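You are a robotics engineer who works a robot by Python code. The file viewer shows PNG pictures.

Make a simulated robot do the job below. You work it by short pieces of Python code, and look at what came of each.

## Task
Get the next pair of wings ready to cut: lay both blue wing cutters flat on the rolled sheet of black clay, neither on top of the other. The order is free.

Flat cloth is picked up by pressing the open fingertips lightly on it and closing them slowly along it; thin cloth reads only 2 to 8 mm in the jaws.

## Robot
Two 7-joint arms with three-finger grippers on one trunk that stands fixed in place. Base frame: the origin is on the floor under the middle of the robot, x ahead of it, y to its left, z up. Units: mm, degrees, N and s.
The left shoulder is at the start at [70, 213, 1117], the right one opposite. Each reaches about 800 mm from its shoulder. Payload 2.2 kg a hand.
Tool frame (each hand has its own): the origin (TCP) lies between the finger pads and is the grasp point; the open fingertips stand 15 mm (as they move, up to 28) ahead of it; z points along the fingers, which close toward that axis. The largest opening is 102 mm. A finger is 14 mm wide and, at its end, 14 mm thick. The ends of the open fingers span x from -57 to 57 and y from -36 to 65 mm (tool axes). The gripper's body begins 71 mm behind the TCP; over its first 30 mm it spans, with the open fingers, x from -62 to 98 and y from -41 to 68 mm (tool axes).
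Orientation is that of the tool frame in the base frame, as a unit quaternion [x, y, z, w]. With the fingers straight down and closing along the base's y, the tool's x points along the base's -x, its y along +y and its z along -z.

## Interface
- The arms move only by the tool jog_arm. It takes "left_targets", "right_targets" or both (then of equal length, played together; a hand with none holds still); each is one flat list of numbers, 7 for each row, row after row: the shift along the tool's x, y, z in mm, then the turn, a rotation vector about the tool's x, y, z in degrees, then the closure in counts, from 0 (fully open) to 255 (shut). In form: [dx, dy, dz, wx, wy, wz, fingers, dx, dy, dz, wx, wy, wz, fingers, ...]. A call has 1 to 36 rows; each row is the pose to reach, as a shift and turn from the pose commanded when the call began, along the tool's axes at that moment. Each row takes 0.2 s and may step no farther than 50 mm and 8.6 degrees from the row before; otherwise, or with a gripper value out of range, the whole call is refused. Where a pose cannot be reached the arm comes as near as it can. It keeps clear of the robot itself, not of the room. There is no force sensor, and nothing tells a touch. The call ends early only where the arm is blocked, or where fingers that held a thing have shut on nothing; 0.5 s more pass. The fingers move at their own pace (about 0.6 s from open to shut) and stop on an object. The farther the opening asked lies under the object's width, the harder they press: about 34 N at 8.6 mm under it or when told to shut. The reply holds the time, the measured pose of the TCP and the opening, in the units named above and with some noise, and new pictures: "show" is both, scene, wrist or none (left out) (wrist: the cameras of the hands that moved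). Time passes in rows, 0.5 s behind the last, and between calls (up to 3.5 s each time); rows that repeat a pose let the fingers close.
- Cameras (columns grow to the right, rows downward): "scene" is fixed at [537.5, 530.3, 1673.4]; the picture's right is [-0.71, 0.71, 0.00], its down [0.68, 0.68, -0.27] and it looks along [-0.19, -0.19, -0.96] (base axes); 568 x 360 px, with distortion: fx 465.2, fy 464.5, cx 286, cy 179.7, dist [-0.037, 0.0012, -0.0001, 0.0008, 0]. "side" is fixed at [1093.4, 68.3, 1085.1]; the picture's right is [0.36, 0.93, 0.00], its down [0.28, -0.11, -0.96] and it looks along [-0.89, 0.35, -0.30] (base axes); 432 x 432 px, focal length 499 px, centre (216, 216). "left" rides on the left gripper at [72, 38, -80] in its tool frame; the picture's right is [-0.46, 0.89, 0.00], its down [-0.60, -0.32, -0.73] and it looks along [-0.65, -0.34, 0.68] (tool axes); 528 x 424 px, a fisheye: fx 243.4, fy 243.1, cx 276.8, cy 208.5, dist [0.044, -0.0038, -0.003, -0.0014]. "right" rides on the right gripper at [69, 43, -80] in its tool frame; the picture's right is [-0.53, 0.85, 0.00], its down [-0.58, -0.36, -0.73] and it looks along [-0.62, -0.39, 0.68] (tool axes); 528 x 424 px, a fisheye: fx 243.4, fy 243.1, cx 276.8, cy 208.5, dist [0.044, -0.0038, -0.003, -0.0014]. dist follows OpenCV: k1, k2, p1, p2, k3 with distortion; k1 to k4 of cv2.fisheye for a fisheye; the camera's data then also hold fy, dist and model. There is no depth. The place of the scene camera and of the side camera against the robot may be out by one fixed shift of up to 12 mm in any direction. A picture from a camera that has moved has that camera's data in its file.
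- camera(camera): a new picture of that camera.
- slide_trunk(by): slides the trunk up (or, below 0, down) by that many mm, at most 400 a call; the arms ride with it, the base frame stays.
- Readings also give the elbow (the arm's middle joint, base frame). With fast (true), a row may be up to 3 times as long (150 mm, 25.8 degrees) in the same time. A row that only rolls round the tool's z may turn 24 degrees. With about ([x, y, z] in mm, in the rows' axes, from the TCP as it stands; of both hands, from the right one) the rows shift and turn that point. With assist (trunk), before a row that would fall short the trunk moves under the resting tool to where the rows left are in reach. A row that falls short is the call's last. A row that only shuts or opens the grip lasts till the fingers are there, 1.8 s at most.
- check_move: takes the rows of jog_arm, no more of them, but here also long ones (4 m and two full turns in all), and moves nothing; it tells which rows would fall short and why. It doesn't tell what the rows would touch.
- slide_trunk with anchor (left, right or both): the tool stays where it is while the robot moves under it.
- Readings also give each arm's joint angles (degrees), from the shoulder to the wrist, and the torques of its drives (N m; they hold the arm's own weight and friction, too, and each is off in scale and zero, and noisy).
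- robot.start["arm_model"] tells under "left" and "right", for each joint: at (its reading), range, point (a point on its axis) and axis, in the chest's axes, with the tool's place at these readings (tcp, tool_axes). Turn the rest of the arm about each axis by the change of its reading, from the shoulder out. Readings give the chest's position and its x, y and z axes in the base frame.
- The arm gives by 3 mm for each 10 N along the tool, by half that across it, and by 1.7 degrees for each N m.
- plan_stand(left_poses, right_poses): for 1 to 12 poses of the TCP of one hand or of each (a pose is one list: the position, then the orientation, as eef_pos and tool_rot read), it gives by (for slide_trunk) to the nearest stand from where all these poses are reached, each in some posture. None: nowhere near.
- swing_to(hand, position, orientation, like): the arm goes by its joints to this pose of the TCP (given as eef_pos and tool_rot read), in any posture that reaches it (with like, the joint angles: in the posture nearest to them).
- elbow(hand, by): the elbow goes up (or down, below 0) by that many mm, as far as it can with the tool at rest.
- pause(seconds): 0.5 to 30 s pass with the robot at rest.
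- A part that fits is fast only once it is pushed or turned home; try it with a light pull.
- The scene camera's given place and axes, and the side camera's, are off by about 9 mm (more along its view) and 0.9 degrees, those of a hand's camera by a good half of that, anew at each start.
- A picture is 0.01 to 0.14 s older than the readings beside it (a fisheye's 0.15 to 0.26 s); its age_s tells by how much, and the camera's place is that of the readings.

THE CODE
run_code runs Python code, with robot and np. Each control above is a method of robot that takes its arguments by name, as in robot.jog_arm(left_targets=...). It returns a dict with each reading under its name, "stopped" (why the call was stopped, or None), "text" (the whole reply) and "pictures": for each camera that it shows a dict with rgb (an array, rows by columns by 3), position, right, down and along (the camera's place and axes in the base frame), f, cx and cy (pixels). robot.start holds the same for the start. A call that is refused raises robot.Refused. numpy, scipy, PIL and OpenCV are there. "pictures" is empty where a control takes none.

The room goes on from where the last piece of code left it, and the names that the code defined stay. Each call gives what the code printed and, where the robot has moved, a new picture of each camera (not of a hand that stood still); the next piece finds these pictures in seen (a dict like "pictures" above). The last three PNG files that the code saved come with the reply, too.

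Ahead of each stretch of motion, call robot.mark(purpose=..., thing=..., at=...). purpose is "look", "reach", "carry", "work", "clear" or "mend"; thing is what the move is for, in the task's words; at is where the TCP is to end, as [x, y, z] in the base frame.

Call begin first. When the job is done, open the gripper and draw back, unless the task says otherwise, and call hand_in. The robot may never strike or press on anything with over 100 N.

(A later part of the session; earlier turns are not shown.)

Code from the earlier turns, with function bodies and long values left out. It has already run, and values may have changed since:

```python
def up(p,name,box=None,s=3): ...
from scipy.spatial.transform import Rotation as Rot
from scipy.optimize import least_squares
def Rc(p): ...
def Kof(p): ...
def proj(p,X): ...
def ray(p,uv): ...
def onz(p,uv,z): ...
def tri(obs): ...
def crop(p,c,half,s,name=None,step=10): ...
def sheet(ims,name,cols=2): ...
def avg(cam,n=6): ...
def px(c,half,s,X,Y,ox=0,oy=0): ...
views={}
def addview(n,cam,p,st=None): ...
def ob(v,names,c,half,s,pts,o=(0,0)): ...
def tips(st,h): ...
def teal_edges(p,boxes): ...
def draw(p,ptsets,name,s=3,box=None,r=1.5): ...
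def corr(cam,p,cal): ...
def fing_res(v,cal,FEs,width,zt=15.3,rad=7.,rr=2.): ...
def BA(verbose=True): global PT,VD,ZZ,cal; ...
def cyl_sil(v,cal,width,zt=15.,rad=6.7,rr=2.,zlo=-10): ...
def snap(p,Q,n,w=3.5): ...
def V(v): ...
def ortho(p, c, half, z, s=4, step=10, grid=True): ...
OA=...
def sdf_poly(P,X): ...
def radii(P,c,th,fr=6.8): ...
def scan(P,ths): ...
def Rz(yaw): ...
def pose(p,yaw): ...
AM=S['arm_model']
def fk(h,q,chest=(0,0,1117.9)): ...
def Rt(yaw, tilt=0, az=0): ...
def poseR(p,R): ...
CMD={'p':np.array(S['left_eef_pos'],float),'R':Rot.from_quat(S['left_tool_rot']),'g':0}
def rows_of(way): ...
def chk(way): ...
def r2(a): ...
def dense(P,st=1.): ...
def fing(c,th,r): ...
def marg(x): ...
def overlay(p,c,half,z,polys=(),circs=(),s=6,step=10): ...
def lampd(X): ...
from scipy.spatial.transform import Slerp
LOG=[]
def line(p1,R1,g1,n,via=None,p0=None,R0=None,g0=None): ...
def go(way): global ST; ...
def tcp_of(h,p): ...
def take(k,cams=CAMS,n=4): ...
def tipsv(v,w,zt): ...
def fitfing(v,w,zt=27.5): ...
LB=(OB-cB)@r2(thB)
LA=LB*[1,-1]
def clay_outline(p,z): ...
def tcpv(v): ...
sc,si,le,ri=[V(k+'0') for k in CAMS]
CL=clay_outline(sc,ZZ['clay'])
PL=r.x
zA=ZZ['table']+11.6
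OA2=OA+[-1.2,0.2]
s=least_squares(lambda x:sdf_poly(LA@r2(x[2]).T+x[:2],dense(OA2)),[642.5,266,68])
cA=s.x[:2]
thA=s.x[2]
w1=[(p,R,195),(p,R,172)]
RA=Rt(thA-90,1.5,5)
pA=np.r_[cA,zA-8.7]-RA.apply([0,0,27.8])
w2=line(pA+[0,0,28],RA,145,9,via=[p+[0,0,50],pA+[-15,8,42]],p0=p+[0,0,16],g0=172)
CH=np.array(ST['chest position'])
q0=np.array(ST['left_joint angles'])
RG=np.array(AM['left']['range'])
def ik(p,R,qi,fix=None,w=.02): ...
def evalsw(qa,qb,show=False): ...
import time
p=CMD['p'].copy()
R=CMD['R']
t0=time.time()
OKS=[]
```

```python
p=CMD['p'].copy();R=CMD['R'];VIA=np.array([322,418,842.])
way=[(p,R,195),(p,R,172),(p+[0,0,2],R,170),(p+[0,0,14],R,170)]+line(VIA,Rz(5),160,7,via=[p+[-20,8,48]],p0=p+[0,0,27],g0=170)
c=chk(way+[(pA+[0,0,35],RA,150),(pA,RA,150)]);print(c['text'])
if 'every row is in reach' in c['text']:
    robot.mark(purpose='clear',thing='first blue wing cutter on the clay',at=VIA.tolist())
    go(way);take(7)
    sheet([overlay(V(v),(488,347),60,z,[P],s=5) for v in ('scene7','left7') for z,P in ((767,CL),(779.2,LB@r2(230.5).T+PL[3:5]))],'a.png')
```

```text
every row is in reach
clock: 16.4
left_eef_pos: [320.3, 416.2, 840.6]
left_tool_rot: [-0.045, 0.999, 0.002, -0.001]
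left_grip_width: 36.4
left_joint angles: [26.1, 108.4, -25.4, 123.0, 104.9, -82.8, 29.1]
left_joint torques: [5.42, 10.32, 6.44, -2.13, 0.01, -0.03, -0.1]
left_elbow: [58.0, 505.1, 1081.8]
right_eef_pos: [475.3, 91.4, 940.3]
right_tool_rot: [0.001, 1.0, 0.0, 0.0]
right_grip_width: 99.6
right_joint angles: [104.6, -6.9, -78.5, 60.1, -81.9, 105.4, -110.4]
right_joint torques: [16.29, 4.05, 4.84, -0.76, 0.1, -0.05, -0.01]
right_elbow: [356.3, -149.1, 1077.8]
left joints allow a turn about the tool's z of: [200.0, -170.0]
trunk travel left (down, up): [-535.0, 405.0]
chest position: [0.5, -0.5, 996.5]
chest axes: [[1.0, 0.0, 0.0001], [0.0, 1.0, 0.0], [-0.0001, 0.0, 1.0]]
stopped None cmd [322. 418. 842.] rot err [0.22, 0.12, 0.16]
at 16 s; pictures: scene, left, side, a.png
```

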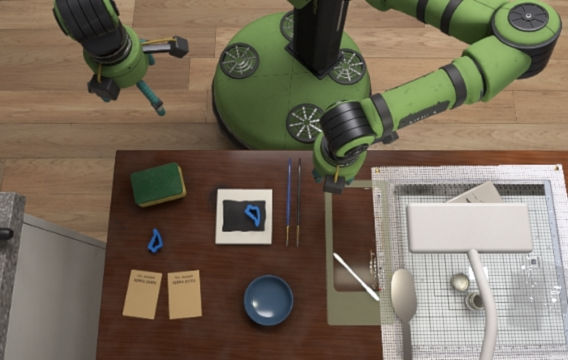

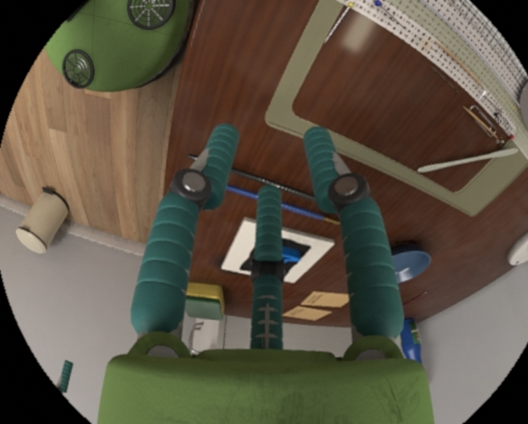

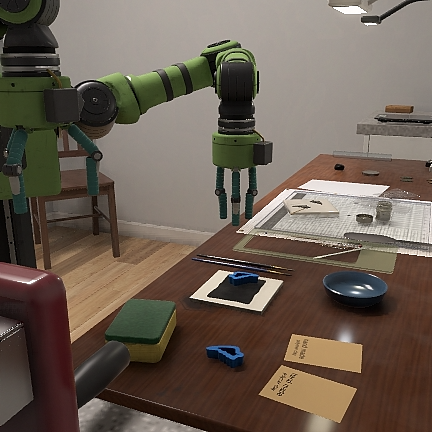

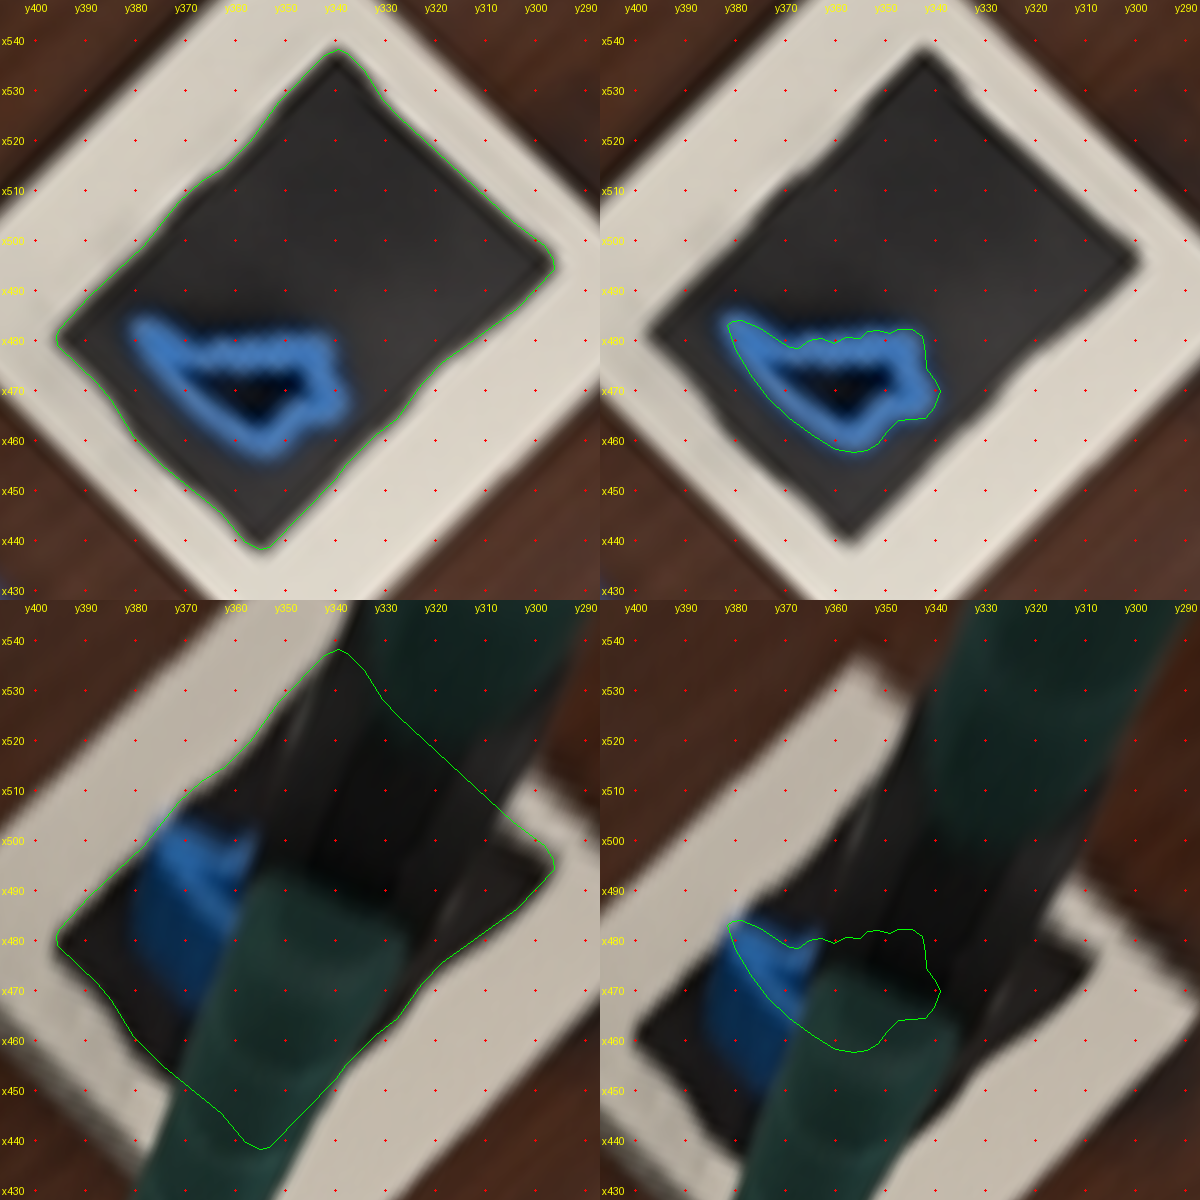

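```python
way=line(pA+[0,0,30],RA,148,13,via=[(440,370,850),pA+[-50,28,62]])
c=chk(way+[(pA,RA,150),(pA+[0,0,30],RA,150),((500,335,825),Rz(-5),150),((500,335,798),Rz(-5),150)]);print(c['text'])
if 'every row is in reach' in c['text']:
    robot.mark(purpose='reach',thing='second blue wing cutter, beside the sponge',at=pA.tolist())
    go(way);take(8)
    print(views['left8'][2])
    sheet([overlay(V('left8'),cA,36,zA,[LA@r2(thA).T+cA],(),10),crop(V('side8'),(225,335),45,8),crop(V('right8'),(450,140),45,8)],'a.png');up(V('left8'),'b.png',None,3)
```

```text
left hand would fall short: row 10, 11, 12, 13, 14, 15, 16 (row 10: joint 1, 2 at its end (1 is at the shoulder); short by 27.0 mm and 3.0 degrees; another posture of the arm reaches the last pose; with assist the robot looks for a place from which the rows are in reach)
at 16 s; pictures: scene, side
```

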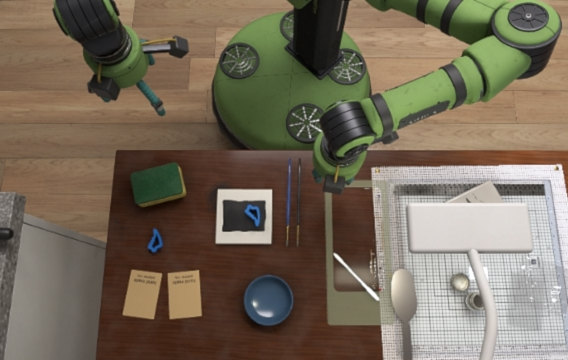

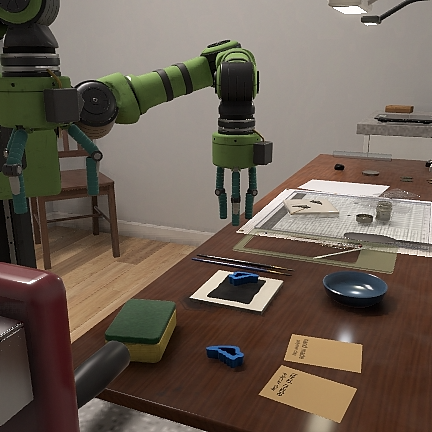

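```python
def poly(pts,R1,g1,steps):
    P=np.array([CMD['p']]+[np.array(q,float) for q in pts]);ts=np.linspace(0,1,200);Q=[np.tile(q,(200,1)) for q in P]
    while len(Q)>1:Q=[a*(1-ts[:,None])+b*ts[:,None] for a,b in zip(Q,Q[1:])]
    Q=Q[0];L=np.r_[0,np.cumsum(np.linalg.norm(np.diff(Q,axis=0),axis=1))];s=np.cumsum(steps)/np.sum(steps);sl=Slerp([0,1],Rot.concatenate([CMD['R'],R1]))
    return [(np.array([np.interp(t*L[-1],L,Q[:,k]) for k in range(3)]),sl(min(t,1)),round(CMD['g']+(g1-CMD['g'])*t)) for t in s]
tail=[(pA,RA,150),(pA+[0,0,30],RA,150),((500,335,825),Rz(-5),150),((500,335,798),Rz(-5),150)]
print(chk([(pA+[0,0,35],RA,150)]+tail)['text'])
for name,via in {'straight':[],'low':[(380,395,825)],'high':[(440,370,850)],'left':[(450,420,835)],'right':[(380,330,835)]}.items():
    for steps in ([1]*8,[.5,1,1,1,1,1,1,1,.7,.3],[.2,.5,.8,1,1,1,1,1,1,.7,.3],[1]*16):
        print(name,len(steps),chk(poly(via+[pA+[0,0,34]],RA,148,steps)+tail)['text'][:110])
```

```text
every row is in reach
straight 8 every row is in reach
straight 10 every row is in reach
straight 11 every row is in reach
straight 16 every row is in reach
low 8 every row is in reach
low 10 every row is in reach
low 11 every row is in reach
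low 16 every row is in reach
high 8 left hand would fall short: row 7, 8, 9, 10, 11 (row 7: joint 1, 2 at its end (1 is at the shoulder); short by
high 10 left hand would fall short: row 8, 9, 10, 11, 12, 13 (row 8: joint 1, 2 at its end (1 is at the shoulder); sho
high 11 every row is in reach
high 16 left hand would fall short: row 14, 15, 16, 17, 18, 19 (row 14: joint 1, 2 at its end (1 is at the shoulder); 
left 8 every row is in reach
left 10 every row is in reach
left 11 every row is in reach
left 16 every row is in reach
right 8 every row is in reach
right 10 every row is in reach
right 11 every row is in reach
right 16 every row is in reach
at 16 s; pictures: scene, side
```

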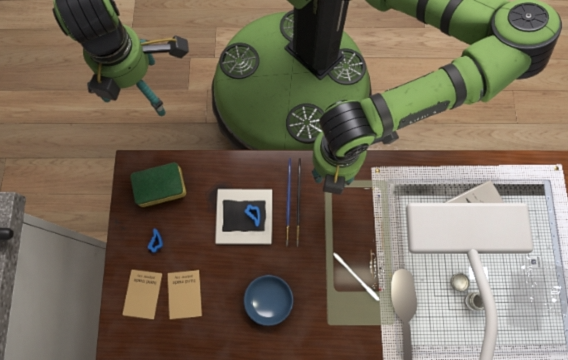

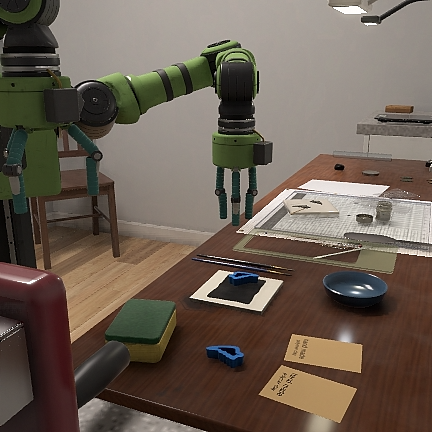

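```python
way=poly([pA+[0,0,34]],RA,148,[.2,.5,.8,1,1,1,1,1,1,.7,.3])
c=chk(way+tail);print(c['text'])
if 'every row is in reach' in c['text']:
    robot.mark(purpose='reach',thing='second blue wing cutter, beside the sponge',at=pA.tolist())
    go(way);take(8)
    print(views['left8'][2])
    sheet([overlay(V('left8'),cA,36,zA,[LA@r2(thA).T+cA],(),10),crop(V('side8'),(225,335),45,8),crop(V('right8'),(450,140),45,8)],'a.png');up(V('left8'),'b.png',None,3)
```

```text
every row is in reach
clock: 19.0
left_eef_pos: [590.5, 289.3, 826.8]
left_tool_rot: [0.162, 0.987, 0.003, 0.009]
left_grip_width: 39.7
left_joint angles: [-66.6, 146.9, 50.9, 63.4, 118.9, -76.4, 1.6]
left_joint torques: [17.54, 1.68, 5.39, -3.12, -0.18, 0.09, 0.03]
left_elbow: [320.3, 358.9, 1086.5]
left hand out of reach, approached as far as the arm can: row 9 (row 9: joint 1, 2 at its end (1 is at the shoulder); short by 14.0 mm and 1.0 degrees)
right_eef_pos: [475.1, 91.3, 940.4]
right_tool_rot: [0.001, 1.0, 0.0, 0.0]
right_grip_width: 99.6
right_joint angles: [104.5, -6.9, -78.6, 60.2, -82.0, 105.3, -110.4]
right_joint torques: [16.74, 3.02, 4.8, -1.33, 0.11, 0.07, -0.02]
right_elbow: [356.3, -149.1, 1077.8]
left joints allow a turn about the tool's z of: [170.0, -170.0]
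trunk travel left (down, up): [-535.0, 405.0]
chest position: [0.3, -0.4, 997.0]
chest axes: [[1.0, -0.0001, 0.0004], [0.0001, 1.0, -0.0001], [-0.0004, 0.0001, 1.0]]
stopped None cmd [641.1 265.5 824.9] rot err [-0.05, 0.41, 4.28]
[591.2 290.  826.3]
at 19 s; pictures: scene, left, side, a.png, b.png
```

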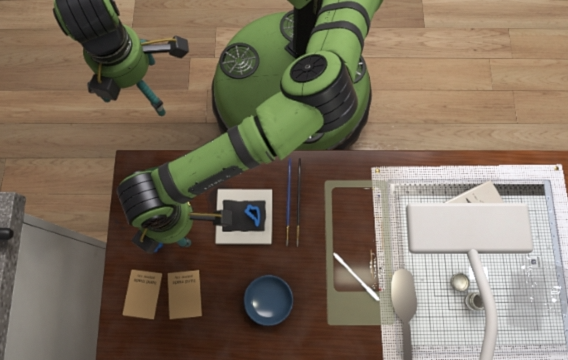

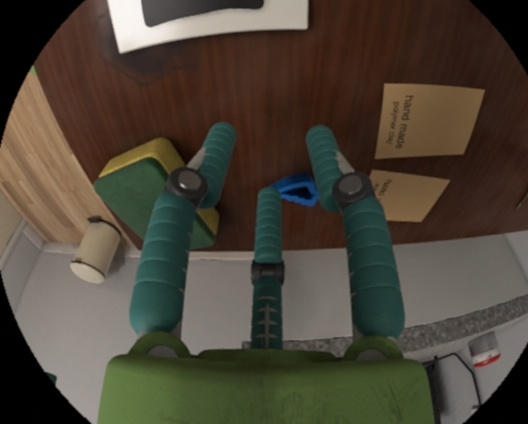

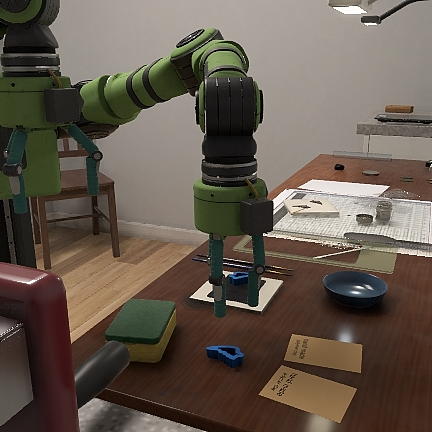

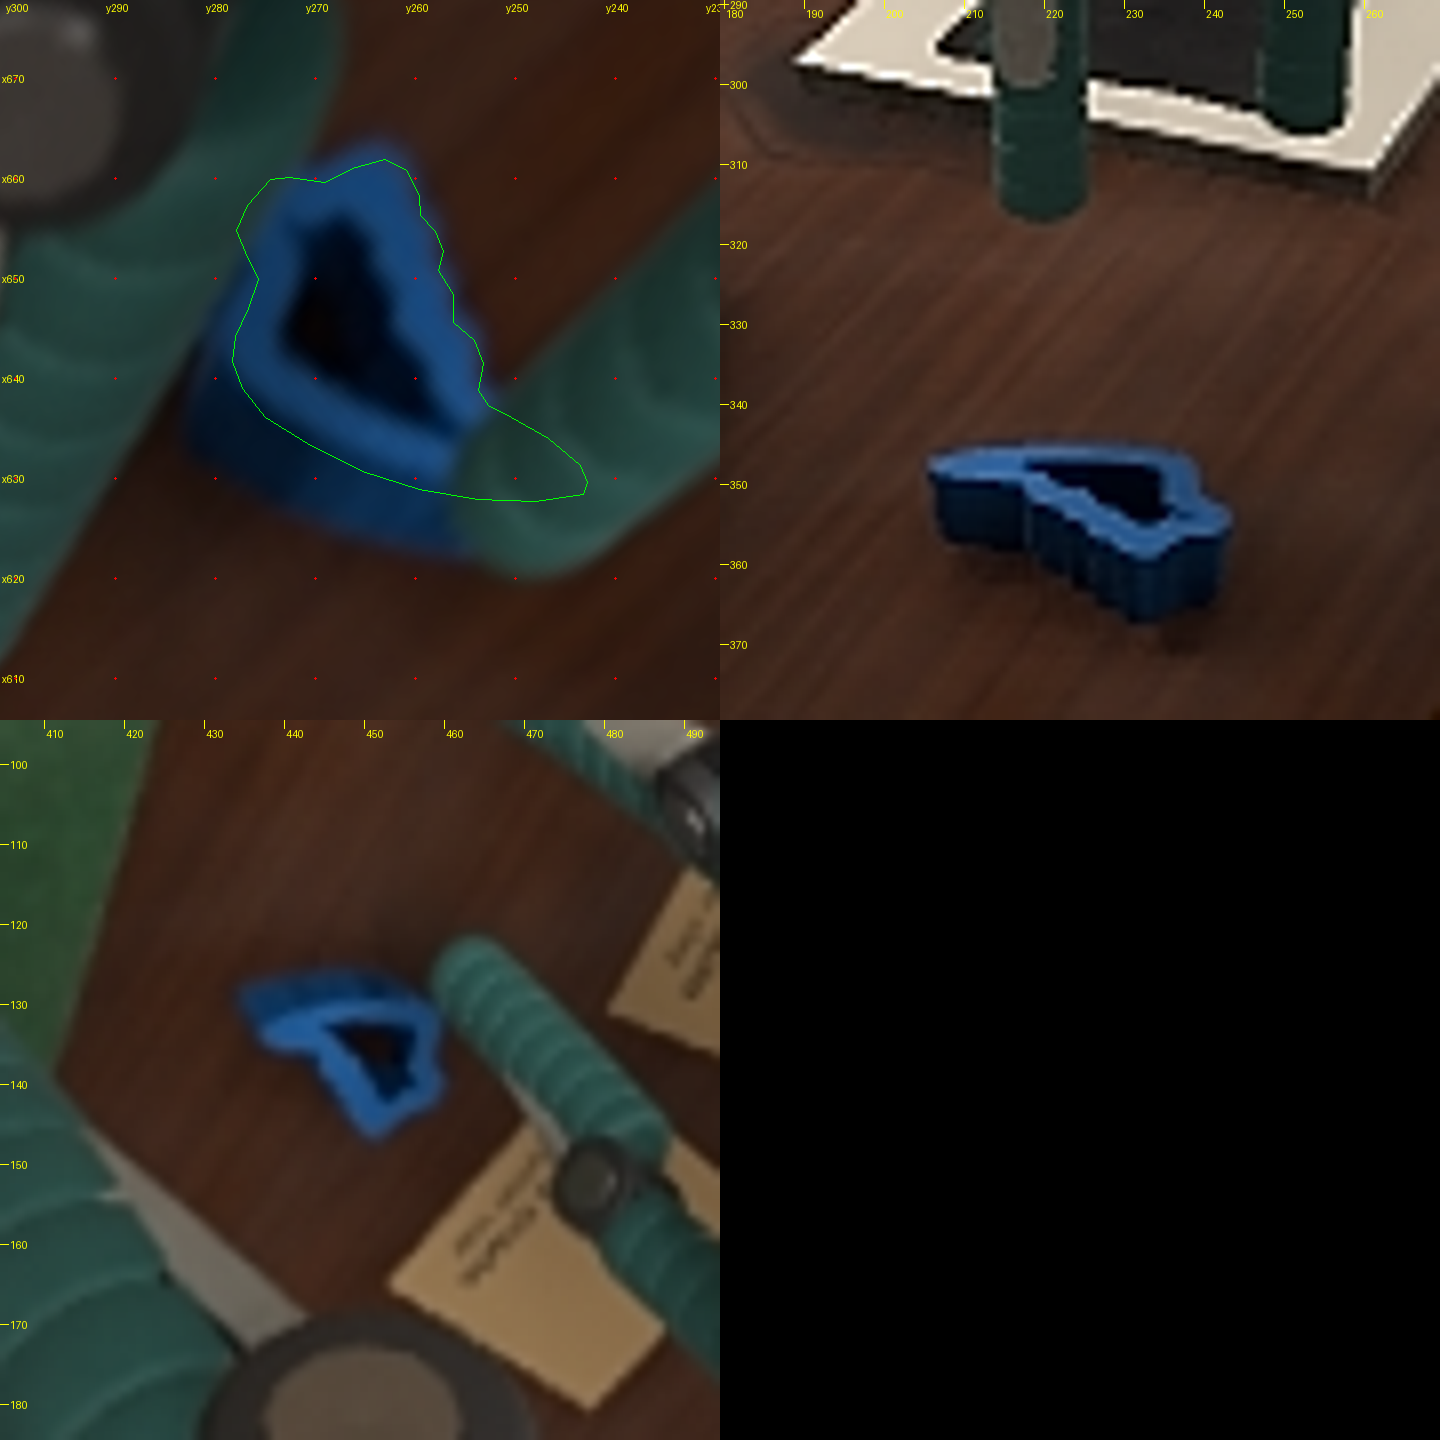

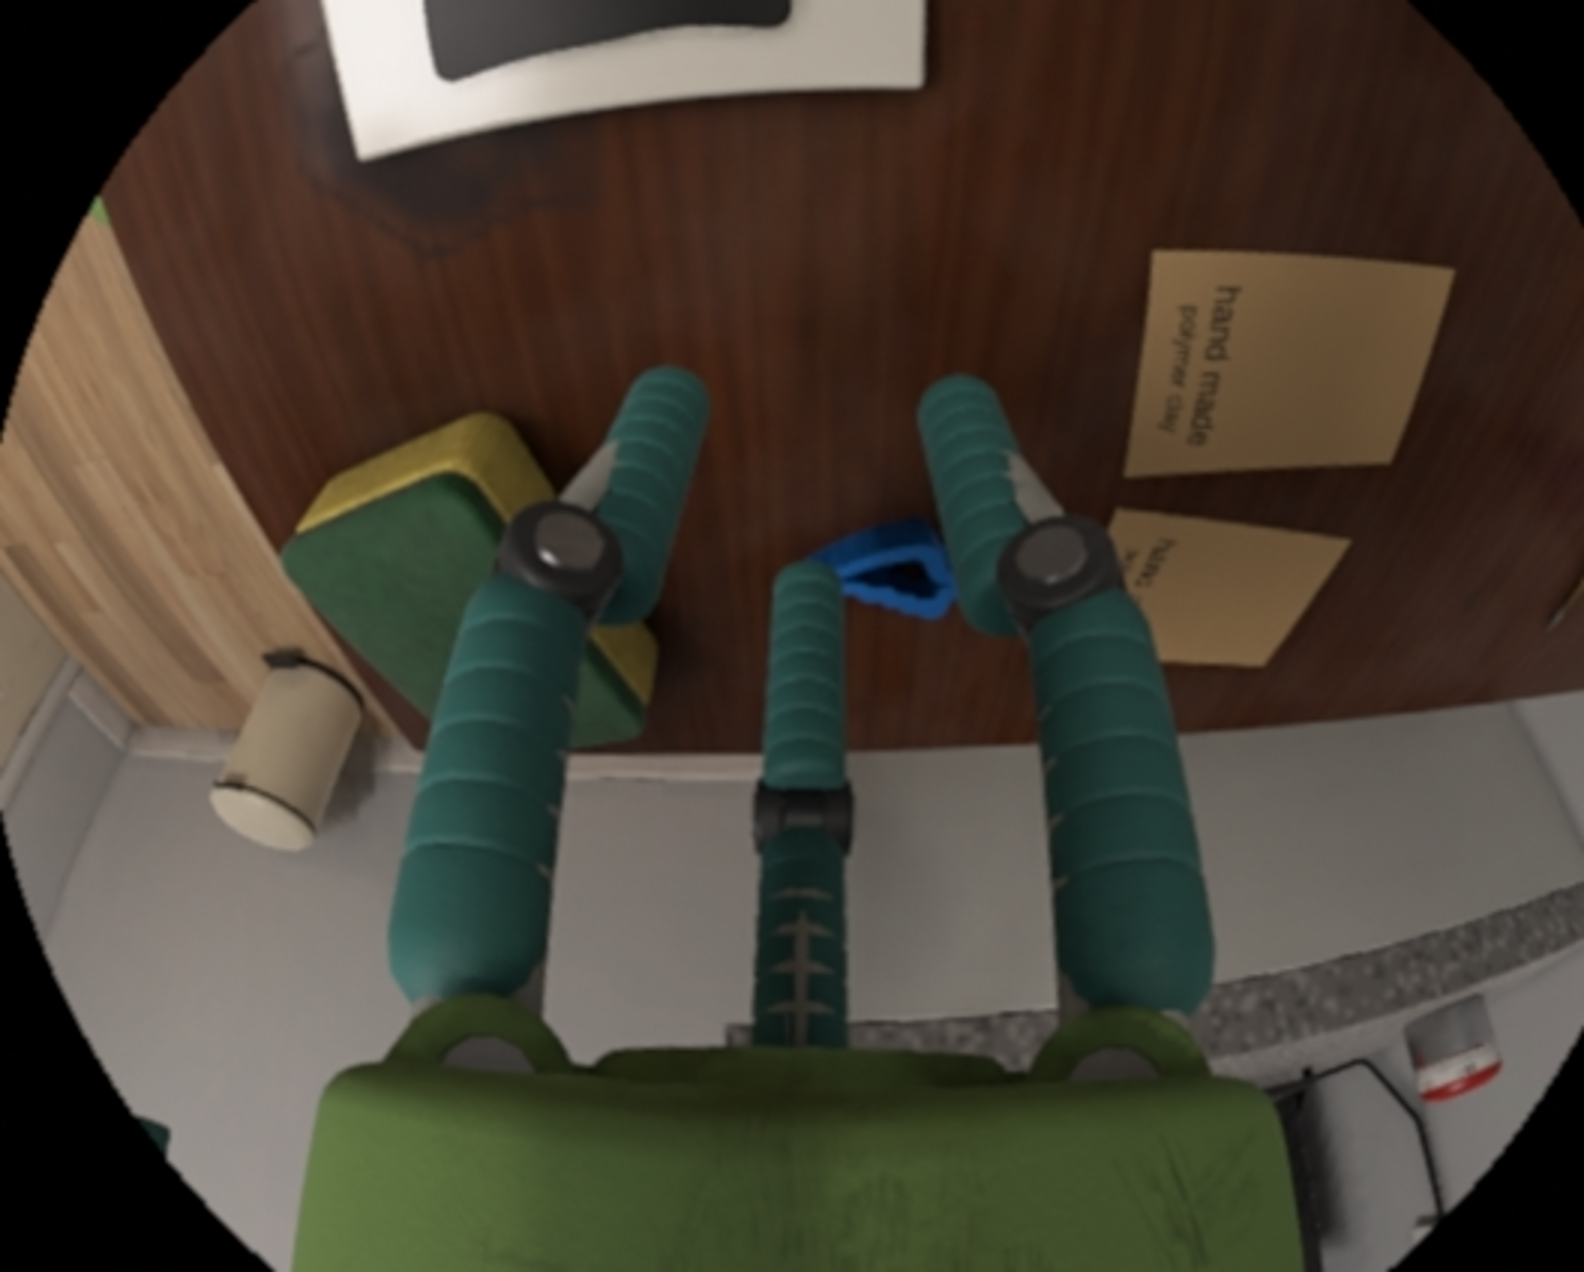

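```python
CMD['p']=(np.array(ST['left_eef_pos'])+views['left8'][2])/2;CMD['R']=Rot.from_quat(ST['left_tool_rot']);CMD['g']=149
qv=np.array(LOG[-2]['left_joint angles']);print(qv)
for ps,qi in [((322,418,850),qv),((360,400,860),qv+[-25,3,20,0,0,0,0]),((300,380,850),qv)]:
    qa,e=ik(np.array(ps),Rz(-20),qi);print('start',ps,qa,round(e,2))
    for pe in [(400,380,850),(480,345,850),(560,305,850),(635,268,850)]:
        for j3 in (-120,-100,-80,-60):
            qb,e=ik(np.array(pe),Rt(-23,1.5,5),np.array([100,50,j3,80,90,-80,0.]),(2,j3));print(pe,qb,round(e,1),evalsw(qa,qb))
```

```text
[ 26.1 108.4 -25.4 123.  104.9 -82.8  29.1]
start (322, 418, 850) [ 28.  106.9 -25.  122.1 104.7 -85.5   4. ] 0.0
(400, 380, 850) [ 127.8   78.5 -120.   112.4   98.4  -92.8    9.3] 0.0 {'len': 127, 'dev': 35, 'lamp': 169, 'zmin': 785, 'rh': 294, 'tilt': 10}
(400, 380, 850) [ 110.2   79.7 -100.   112.4   96.2  -96.6    9.8] 0.0 {'len': 110, 'dev': 26, 'lamp': 168, 'zmin': 793, 'rh': 299, 'tilt': 8}
(400, 380, 850) [  92.3   79.7  -80.   112.4   94.2 -100.    10.1] 0.0 {'len': 100, 'dev': 20, 'lamp': 167, 'zmin': 800, 'rh': 299, 'tilt': 6}
(400, 380, 850) [  74.6   78.5  -60.   112.4   91.9 -103.8   10.3] 0.0 {'len': 94, 'dev': 15, 'lamp': 167, 'zmin': 806, 'rh': 299, 'tilt': 4}
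(480, 345, 850) [ 121.1   60.7 -120.    96.1  103.5  -85.1    8.1] 0.0 {'len': 229, 'dev': 59, 'lamp': 168, 'zmin': 763, 'rh': 240, 'tilt': 17}
(480, 345, 850) [ 106.6   63.2 -100.    96.1   97.   -92.8    9.5] 0.0 {'len': 205, 'dev': 43, 'lamp': 166, 'zmin': 774, 'rh': 253, 'tilt': 13}
(480, 345, 850) [  91.6   63.2  -80.    96.1   91.  -100.1   10. ] 0.0 {'len': 194, 'dev': 35, 'lamp': 164, 'zmin': 783, 'rh': 253, 'tilt': 9}
(480, 345, 850) [  77.    60.7  -60.    96.1   84.4 -107.9    9.7] 0.0 {'len': 190, 'dev': 32, 'lamp': 162, 'zmin': 792, 'rh': 253, 'tilt': 6}
(560, 305, 850) [ 114.7   42.7 -120.    74.1  110.   -82.     2.5] 0.0 {'len': 335, 'dev': 84, 'lamp': 167, 'zmin': 737, 'rh': 203, 'tilt': 23}
(560, 305, 850) [ 103.5   45.6 -100.    74.1   98.3  -91.     4.8] 0.0 {'len': 307, 'dev': 64, 'lamp': 163, 'zmin': 751, 'rh': 226, 'tilt': 18}
(560, 305, 850) [ 91.7  45.6 -80.   74.1  87.2 -99.9   5.2] 0.0 {'len': 297, 'dev': 56, 'lamp': 159, 'zmin': 764, 'rh': 228, 'tilt': 13}
(560, 305, 850) [  80.4   42.6  -60.    74.1   75.2 -109.     3.8] 0.0 {'len': 297, 'dev': 57, 'lamp': 155, 'zmin': 776, 'rh': 228, 'tilt': 10}
(635, 268, 850) [ 105.8   21.7 -120.    38.6  117.3  -85.8  -10.7] 0.0 {'len': 457, 'dev': 127, 'lamp': 163, 'zmin': 688, 'rh': 194, 'tilt': 30}
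(635, 268, 850) [  99.8   23.8 -100.    38.6   99.8  -91.8   -8.6] 0.0 {'len': 428, 'dev': 102, 'lamp': 158, 'zmin': 710, 'rh': 197, 'tilt': 23}
(635, 268, 850) [ 93.4  23.8 -80.   38.6  82.5 -98.1  -8.5] 0.0 {'len': 416, 'dev': 93, 'lamp': 152, 'zmin': 733, 'rh': 198, 'tilt': 18}
(635, 268, 850) [  87.4   21.7  -60.    38.6   64.6 -104.2  -10.4] 0.0 {'len': 419, 'dev': 98, 'lamp': 144, 'zmin': 756, 'rh': 195, 'tilt': 15}
start (360, 400, 860) [ -0.6 109.    2.5 116.8 107.9 -83.1   6.2] 0.0
(400, 380, 850) [ 127.8   78.5 -120.   112.4   98.4  -92.8    9.3] 0.0 {'len': 141, 'dev': 40, 'lamp': 153, 'zmin': 785, 'rh': 293, 'tilt': 11}
(400, 380, 850) [ 110.2   79.7 -100.   112.4   96.2  -96.6    9.8] 0.0 {'len': 124, 'dev': 34, 'lamp': 152, 'zmin': 793, 'rh': 299, 'tilt': 9}
(400, 380, 850) [  92.3   79.7  -80.   112.4   94.2 -100.    10.1] 0.0 {'len': 112, 'dev': 31, 'lamp': 152, 'zmin': 800, 'rh': 299, 'tilt': 7}
(400, 380, 850) [  74.6   78.5  -60.   112.4   91.9 -103.8   10.3] 0.0 {'len': 101, 'dev': 28, 'lamp': 153, 'zmin': 806, 'rh': 299, 'tilt': 5}
(480, 345, 850) [ 121.1   60.7 -120.    96.1  103.5  -85.1    8.1] 0.0 {'len': 238, 'dev': 66, 'lamp': 153, 'zmin': 757, 'rh': 235, 'tilt': 20}
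(480, 345, 850) [ 106.6   63.2 -100.    96.1   97.   -92.8    9.5] 0.0 {'len': 212, 'dev': 54, 'lamp': 151, 'zmin': 767, 'rh': 252, 'tilt': 15}
(480, 345, 850) [  91.6   63.2  -80.    96.1   91.  -100.1   10. ] 0.0 {'len': 201, 'dev': 49, 'lamp': 149, 'zmin': 776, 'rh': 253, 'tilt': 12}
(480, 345, 850) [  77.    60.7  -60.    96.1   84.4 -107.9    9.7] 0.0 {'len': 196, 'dev': 48, 'lamp': 147, 'zmin': 784, 'rh': 253, 'tilt': 9}
(560, 305, 850) [ 114.7   42.7 -120.    74.1  110.   -82.     2.5] 0.0 {'len': 354, 'dev': 100, 'lamp': 152, 'zmin': 722, 'rh': 195, 'tilt': 28}
(560, 305, 850) [ 103.5   45.6 -100.    74.1   98.3  -91.     4.8] 0.0 {'len': 325, 'dev': 82, 'lamp': 148, 'zmin': 736, 'rh': 222, 'tilt': 22}
(560, 305, 850) [ 91.7  45.6 -80.   74.1  87.2 -99.9   5.2] 0.0 {'len': 315, 'dev': 79, 'lamp': 144, 'zmin': 747, 'rh': 228, 'tilt': 17}
(560, 305, 850) [  80.4   42.6  -60.    74.1   75.2 -109.     3.8] 0.0 {'len': 316, 'dev': 81, 'lamp': 140, 'zmin': 757, 'rh': 228, 'tilt': 13}
(635, 268, 850) [ 105.8   21.7 -120.    38.6  117.3  -85.8  -10.7] 0.0 {'len': 504, 'dev': 157, 'lamp': 148, 'zmin': 662, 'rh': 185, 'tilt': 36}
(635, 268, 850) [  99.8   23.8 -100.    38.6   99.8  -91.8   -8.6] 0.0 {'len': 475, 'dev': 135, 'lamp': 143, 'zmin': 681, 'rh': 197, 'tilt': 30}
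(635, 268, 850) [ 93.4  23.8 -80.   38.6  82.5 -98.1  -8.5] 0.0 {'len': 463, 'dev': 128, 'lamp': 136, 'zmin': 699, 'rh': 198, 'tilt': 24}
(635, 268, 850) [  87.4   21.7  -60.    38.6   64.6 -104.2  -10.4] 0.0 {'len': 466, 'dev': 133, 'lamp': 129, 'zmin': 717, 'rh': 195, 'tilt': 20}
start (300, 380, 850) [ 29.8 108.6 -25.1 131.4 106.1 -83.9  11.9] 0.0
(400, 380, 850) [ 127.8   78.5 -120.   112.4   98.4  -92.8    9.3] 0.0 {'len': 129, 'dev': 32, 'lamp': 176, 'zmin': 788, 'rh': 289, 'tilt': 11}
(400, 380, 850) [ 110.2   79.7 -100.   112.4   96.2  -96.6    9.8] 0.0 {'len': 116, 'dev': 22, 'lamp': 178, 'zmin': 796, 'rh': 298, 'tilt': 8}
(400, 380, 850) [  92.3   79.7  -80.   112.4   94.2 -100.    10.1] 0.0 {'len': 110, 'dev': 17, 'lamp': 180, 'zmin': 803, 'rh': 299, 'tilt': 6}
(400, 380, 850) [  74.6   78.5  -60.   112.4   91.9 -103.8   10.3] 0.0 {'len': 106, 'dev': 15, 'lamp': 181, 'zmin': 809, 'rh': 299, 'tilt': 4}
(480, 345, 850) [ 121.1   60.7 -120.    96.1  103.5  -85.1    8.1] 0.0 {'len': 228, 'dev': 55, 'lamp': 168, 'zmin': 769, 'rh': 233, 'tilt': 17}
(480, 345, 850) [ 106.6   63.2 -100.    96.1   97.   -92.8    9.5] 0.0 {'len': 206, 'dev': 37, 'lamp': 176, 'zmin': 779, 'rh': 251, 'tilt': 13}
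(480, 345, 850) [  91.6   63.2  -80.    96.1   91.  -100.1   10. ] 0.0 {'len': 199, 'dev': 31, 'lamp': 181, 'zmin': 789, 'rh': 253, 'tilt': 9}
(480, 345, 850) [  77.    60.7  -60.    96.1   84.4 -107.9    9.7] 0.0 {'len': 198, 'dev': 31, 'lamp': 177, 'zmin': 798, 'rh': 253, 'tilt': 7}
(560, 305, 850) [ 114.7   42.7 -120.    74.1  110.   -82.     2.5] 0.0 {'len': 330, 'dev': 78, 'lamp': 183, 'zmin': 744, 'rh': 195, 'tilt': 24}
(560, 305, 850) [ 103.5   45.6 -100.    74.1   98.3  -91.     4.8] 0.0 {'len': 305, 'dev': 56, 'lamp': 182, 'zmin': 758, 'rh': 221, 'tilt': 18}
(560, 305, 850) [ 91.7  45.6 -80.   74.1  87.2 -99.9   5.2] 0.0 {'len': 298, 'dev': 51, 'lamp': 175, 'zmin': 772, 'rh': 228, 'tilt': 13}
(560, 305, 850) [  80.4   42.6  -60.    74.1   75.2 -109.     3.8] 0.0 {'len': 301, 'dev': 56, 'lamp': 168, 'zmin': 786, 'rh': 228, 'tilt': 10}
(635, 268, 850) [ 105.8   21.7 -120.    38.6  117.3  -85.8  -10.7] 0.0 {'len': 448, 'dev': 118, 'lamp': 183, 'zmin': 697, 'rh': 187, 'tilt': 30}
(635, 268, 850) [  99.8   23.8 -100.    38.6   99.8  -91.8   -8.6] 0.0 {'len': 423, 'dev': 93, 'lamp': 175, 'zmin': 720, 'rh': 197, 'tilt': 24}
(635, 268, 850) [ 93.4  23.8 -80.   38.6  82.5 -98.1  -8.5] 0.0 {'len': 414, 'dev': 85, 'lamp': 165, 'zmin': 745, 'rh': 198, 'tilt': 19}
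(635, 268, 850) [  87.4   21.7  -60.    38.6   64.6 -104.2  -10.4] 0.0 {'len': 422, 'dev': 96, 'lamp': 153, 'zmin': 769, 'rh': 195, 'tilt': 16}
at 19 s; pictures: none, as the robot has not moved
```

```python
BK=np.array([345,395,866.]);FW=np.array([440,358,866.])
way=line(BK,Rz(-20),149,9,via=[(480,335,862)]);c=chk(way);print(c['text'])
if 'every row is in reach' in c['text']:
    robot.mark(purpose='mend',thing='arm posture, to reach the second blue wing cutter',at=FW.tolist())
    go(way)
    qa=np.array(ST['left_joint angles']);CH=np.array(ST['chest position'])
    qb,e=ik(FW,RA,np.array([85,70,-70,105,90,-100,10.]),(2,-70));ev=evalsw(qa,qb);print(qb,e,ev)
    if ev['zmin']>795 and ev['lamp']>100 and e<1:
        ST=robot.swing_to(hand='left',position=FW.tolist(),orientation=RA.as_quat().tolist(),like=qb.tolist());LOG.append(ST);print(ST['text'],ST['stopped'])
        CMD.update(p=FW.copy(),R=RA)
```

```text
every row is in reach
clock: 21.3
left_eef_pos: [344.5, 393.6, 864.0]
left_tool_rot: [0.176, 0.984, 0.002, 0.005]
left_grip_width: 39.7
left_joint angles: [-24.2, 91.0, 40.2, 120.9, 98.7, -102.7, 12.2]
left_joint torques: [5.91, 10.39, 6.61, -1.27, 0.01, -0.11, -0.03]
left_elbow: [99.3, 517.0, 1010.8]
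right_eef_pos: [475.3, 91.5, 940.3]
right_tool_rot: [0.001, 1.0, 0.0, 0.0]
right_grip_width: 99.6
right_joint angles: [104.6, -6.9, -78.5, 60.1, -82.0, 105.3, -110.4]
right_joint torques: [16.58, 3.42, 5.02, -1.22, 0.04, 0.0, 0.08]
right_elbow: [356.3, -149.1, 1077.8]
left joints allow a turn about the tool's z of: [180.0, -160.0]
trunk travel left (down, up): [-535.0, 405.0]
chest position: [0.6, -0.4, 996.7]
chest axes: [[1.0, 0.0, 0.0], [0.0, 1.0, -0.0001], [0.0, 0.0001, 1.0]]
stopped None cmd [345. 395. 866.] rot err [0.13, -0.6, -0.28]
[  86.6   69.9  -70.   104.7   92.2 -105.3   11.8] 0.0007279556837709471 {'len': 131, 'dev': 28, 'lamp': 162, 'zmin': 805, 'rh': 269, 'tilt': 8}
clock: 25.3
left_eef_pos: [440.1, 358.2, 866.8]
left_tool_rot: [0.199, 0.98, 0.0, 0.011]
left_grip_width: 39.7
left_joint angles: [84.2, 69.5, -67.1, 104.4, 91.7, -106.2, 11.6]
left_joint torques: [11.49, 0.45, 7.01, -0.73, -0.04, 0.07, -0.08]
left_elbow: [203.2, 489.2, 997.5]
right_eef_pos: [475.4, 91.2, 940.5]
right_tool_rot: [0.001, 1.0, 0.0, 0.0]
right_grip_width: 99.6
right_joint angles: [104.7, -6.9, -78.9, 60.1, -81.7, 105.1, -110.4]
right_joint torques: [16.23, 3.52, 4.72, -1.05, 0.01, -0.2, 0.04]
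right_elbow: [358.6, -151.6, 1078.1]
trunk travel left (down, up): [-535.0, 405.0]
chest position: [0.5, -0.9, 998.1]
chest axes: [[1.0, 0.0, -0.0001], [0.0, 1.0, 0.0001], [0.0001, -0.0001, 1.0]] None
at 25 s; pictures: scene, left, side
```

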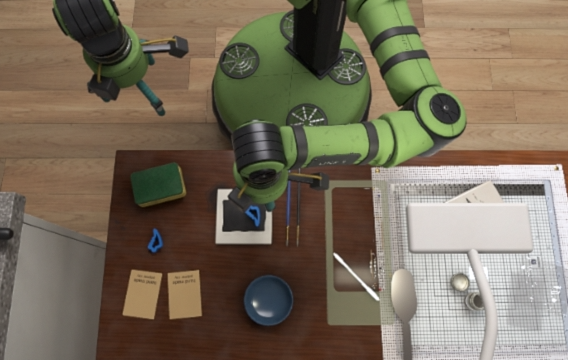

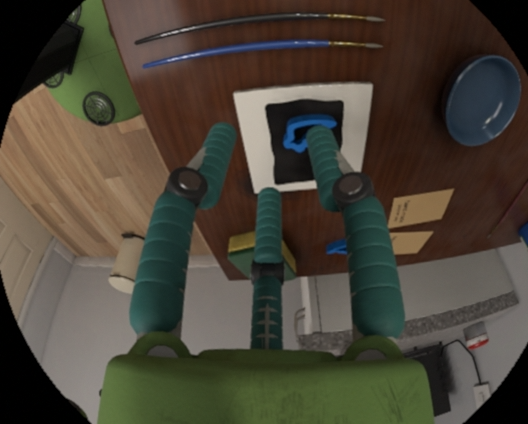

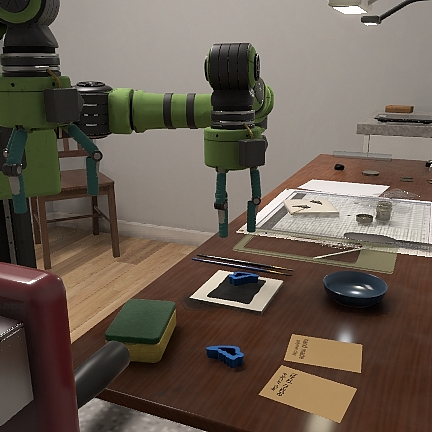

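```python
pA=pA+[0.7,0,0]
way=line(pA+[0,0,22],RA,149,9,via=[pA+[-45,20,55]])
c=chk(way+tail);print(c['text'])
if 'every row is in reach' in c['text']:
    robot.mark(purpose='reach',thing='second blue wing cutter, beside the sponge',at=pA.tolist())
    go(way);take(9)
    print(views['left9'][2])
    sheet([overlay(V('left9'),cA,36,zA,[LA@r2(thA).T+cA],(),10),crop(V('side9'),(225,335),45,8),crop(V('right9'),(450,140),45,8),crop(V('left9'),(405,100),90,4)],'a.png')
```

```text
every row is in reach
clock: 27.6
left_eef_pos: [642.2, 263.9, 812.3]
left_tool_rot: [0.2, 0.98, 0.002, 0.012]
left_grip_width: 39.7
left_joint angles: [87.8, 21.8, -72.6, 36.2, 74.9, -96.6, -10.0]
left_joint torques: [19.79, -0.27, 3.87, 1.18, -0.18, 0.06, -0.01]
left_elbow: [358.3, 300.9, 998.3]
right_eef_pos: [475.4, 91.3, 940.3]
right_tool_rot: [0.001, 1.0, 0.0, 0.0]
right_grip_width: 99.6
right_joint angles: [104.7, -6.8, -78.9, 60.2, -81.7, 105.1, -110.4]
right_joint torques: [15.74, 3.67, 4.39, -1.23, 0.14, -0.01, -0.06]
right_elbow: [358.6, -151.6, 1078.1]
left joints allow a turn about the tool's z of: [160.0, -180.0]
trunk travel left (down, up): [-535.0, 405.0]
chest position: [0.4, -0.8, 998.1]
chest axes: [[1.0, 0.0, 0.0], [0.0, 1.0, 0.0], [0.0, 0.0, 1.0]]
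stopped None cmd [641.8 265.5 812.9] rot err [-0.18, 0.1, -0.15]
[641.7 265.5 812.9]
at 28 s; pictures: scene, left, side, a.png
```

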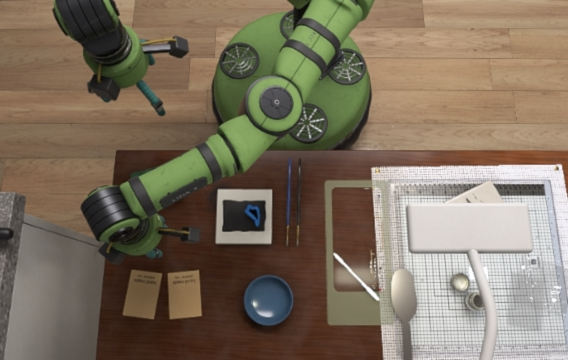

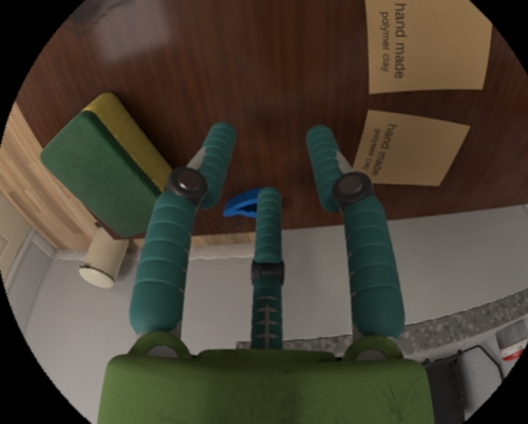

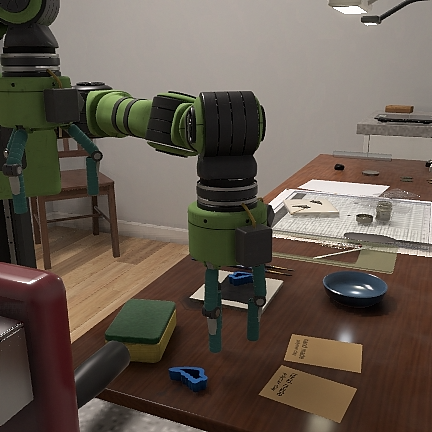

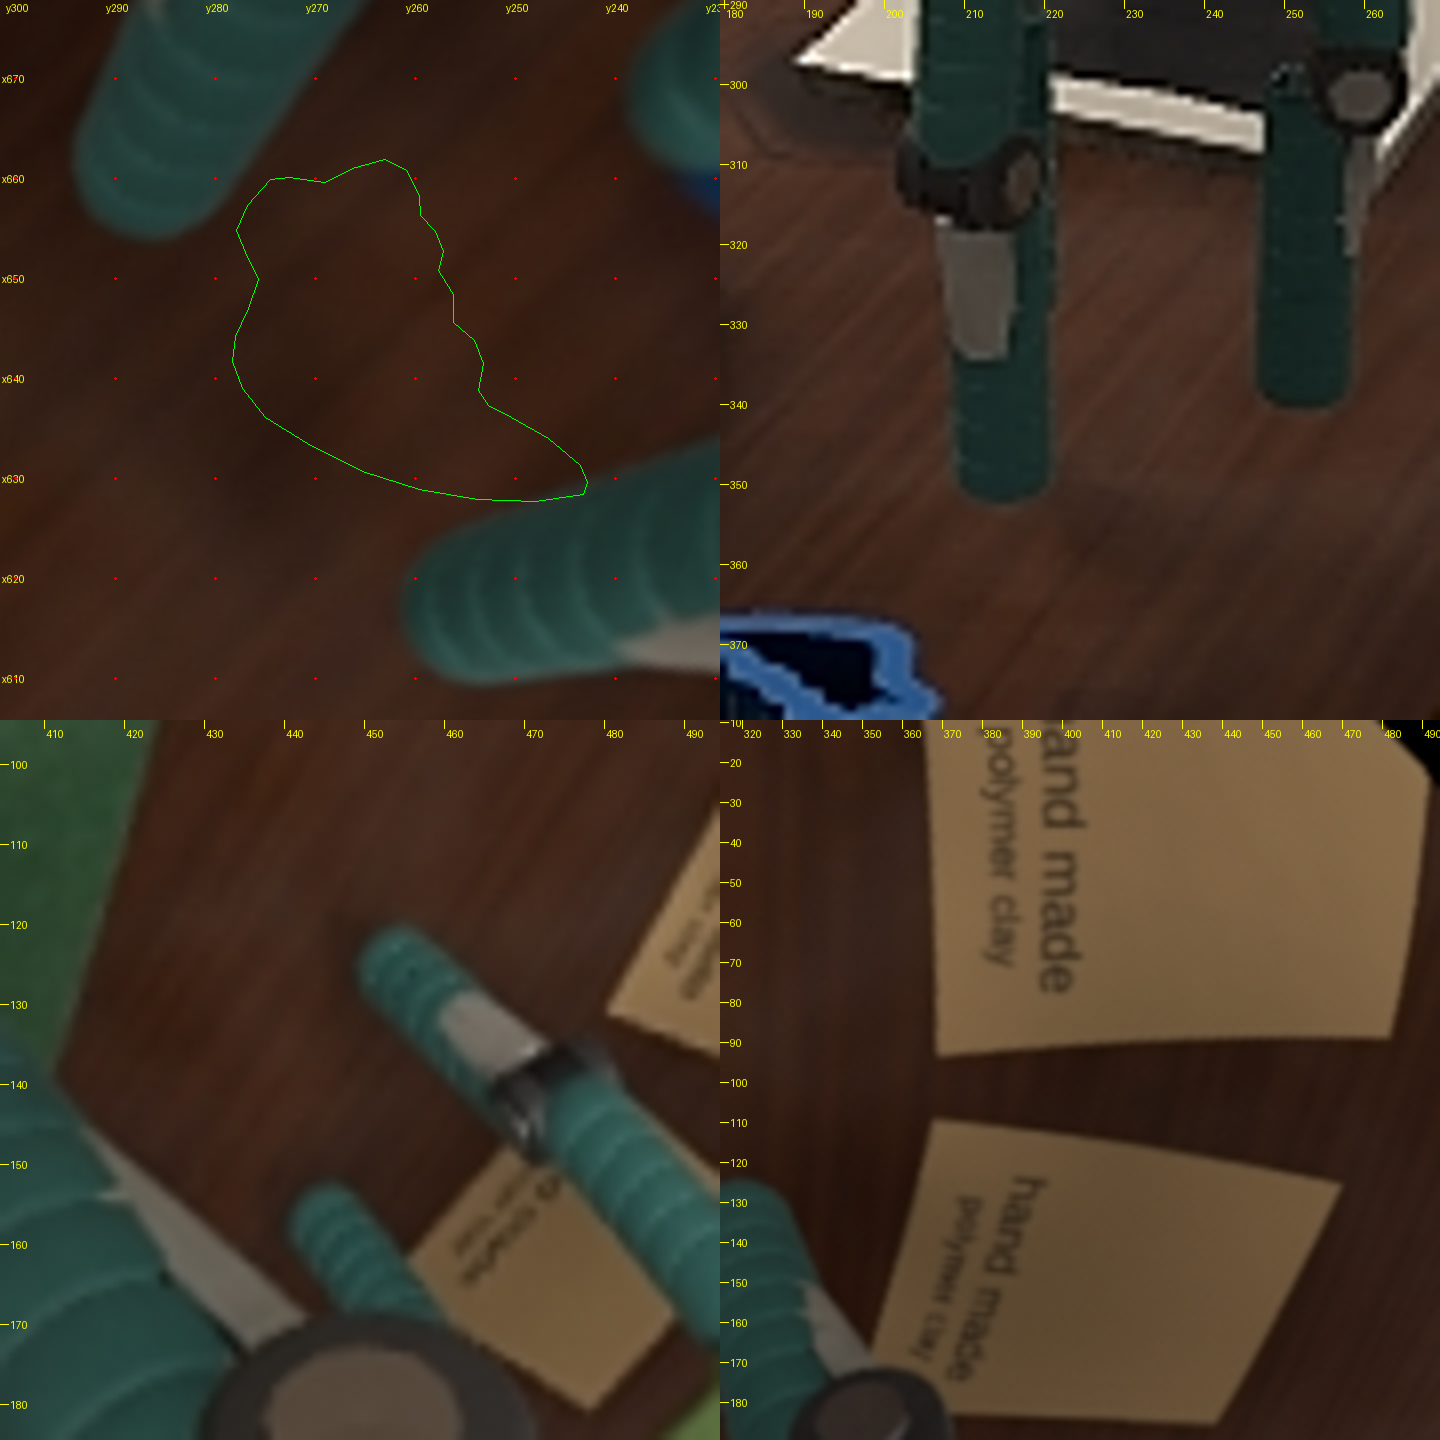

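```python
take(10)
X=onz(V('side10'),[(190,372)],zA)[0];print(X,np.abs(views['side10'][1]['rgb'].astype(int)-views['side9'][1]['rgb'])[355:400,160:215].max())
sheet([ortho(V(v),X[:2].round(),35,zA,10,5) for v in ('side10','left10','scene10','right10')],'a.png')
sheet([crop(V('side10'),(188,370),45,8),crop(V('left10'),(255,200),45,8),ortho(V('side10'),(660,220),120,760,3,20),ortho(V('left10'),(660,220),120,760,3,20)],'b.png')
```

```text
[666.3 210.4 771.8] 2
at 28 s; pictures: a.png, b.png
```

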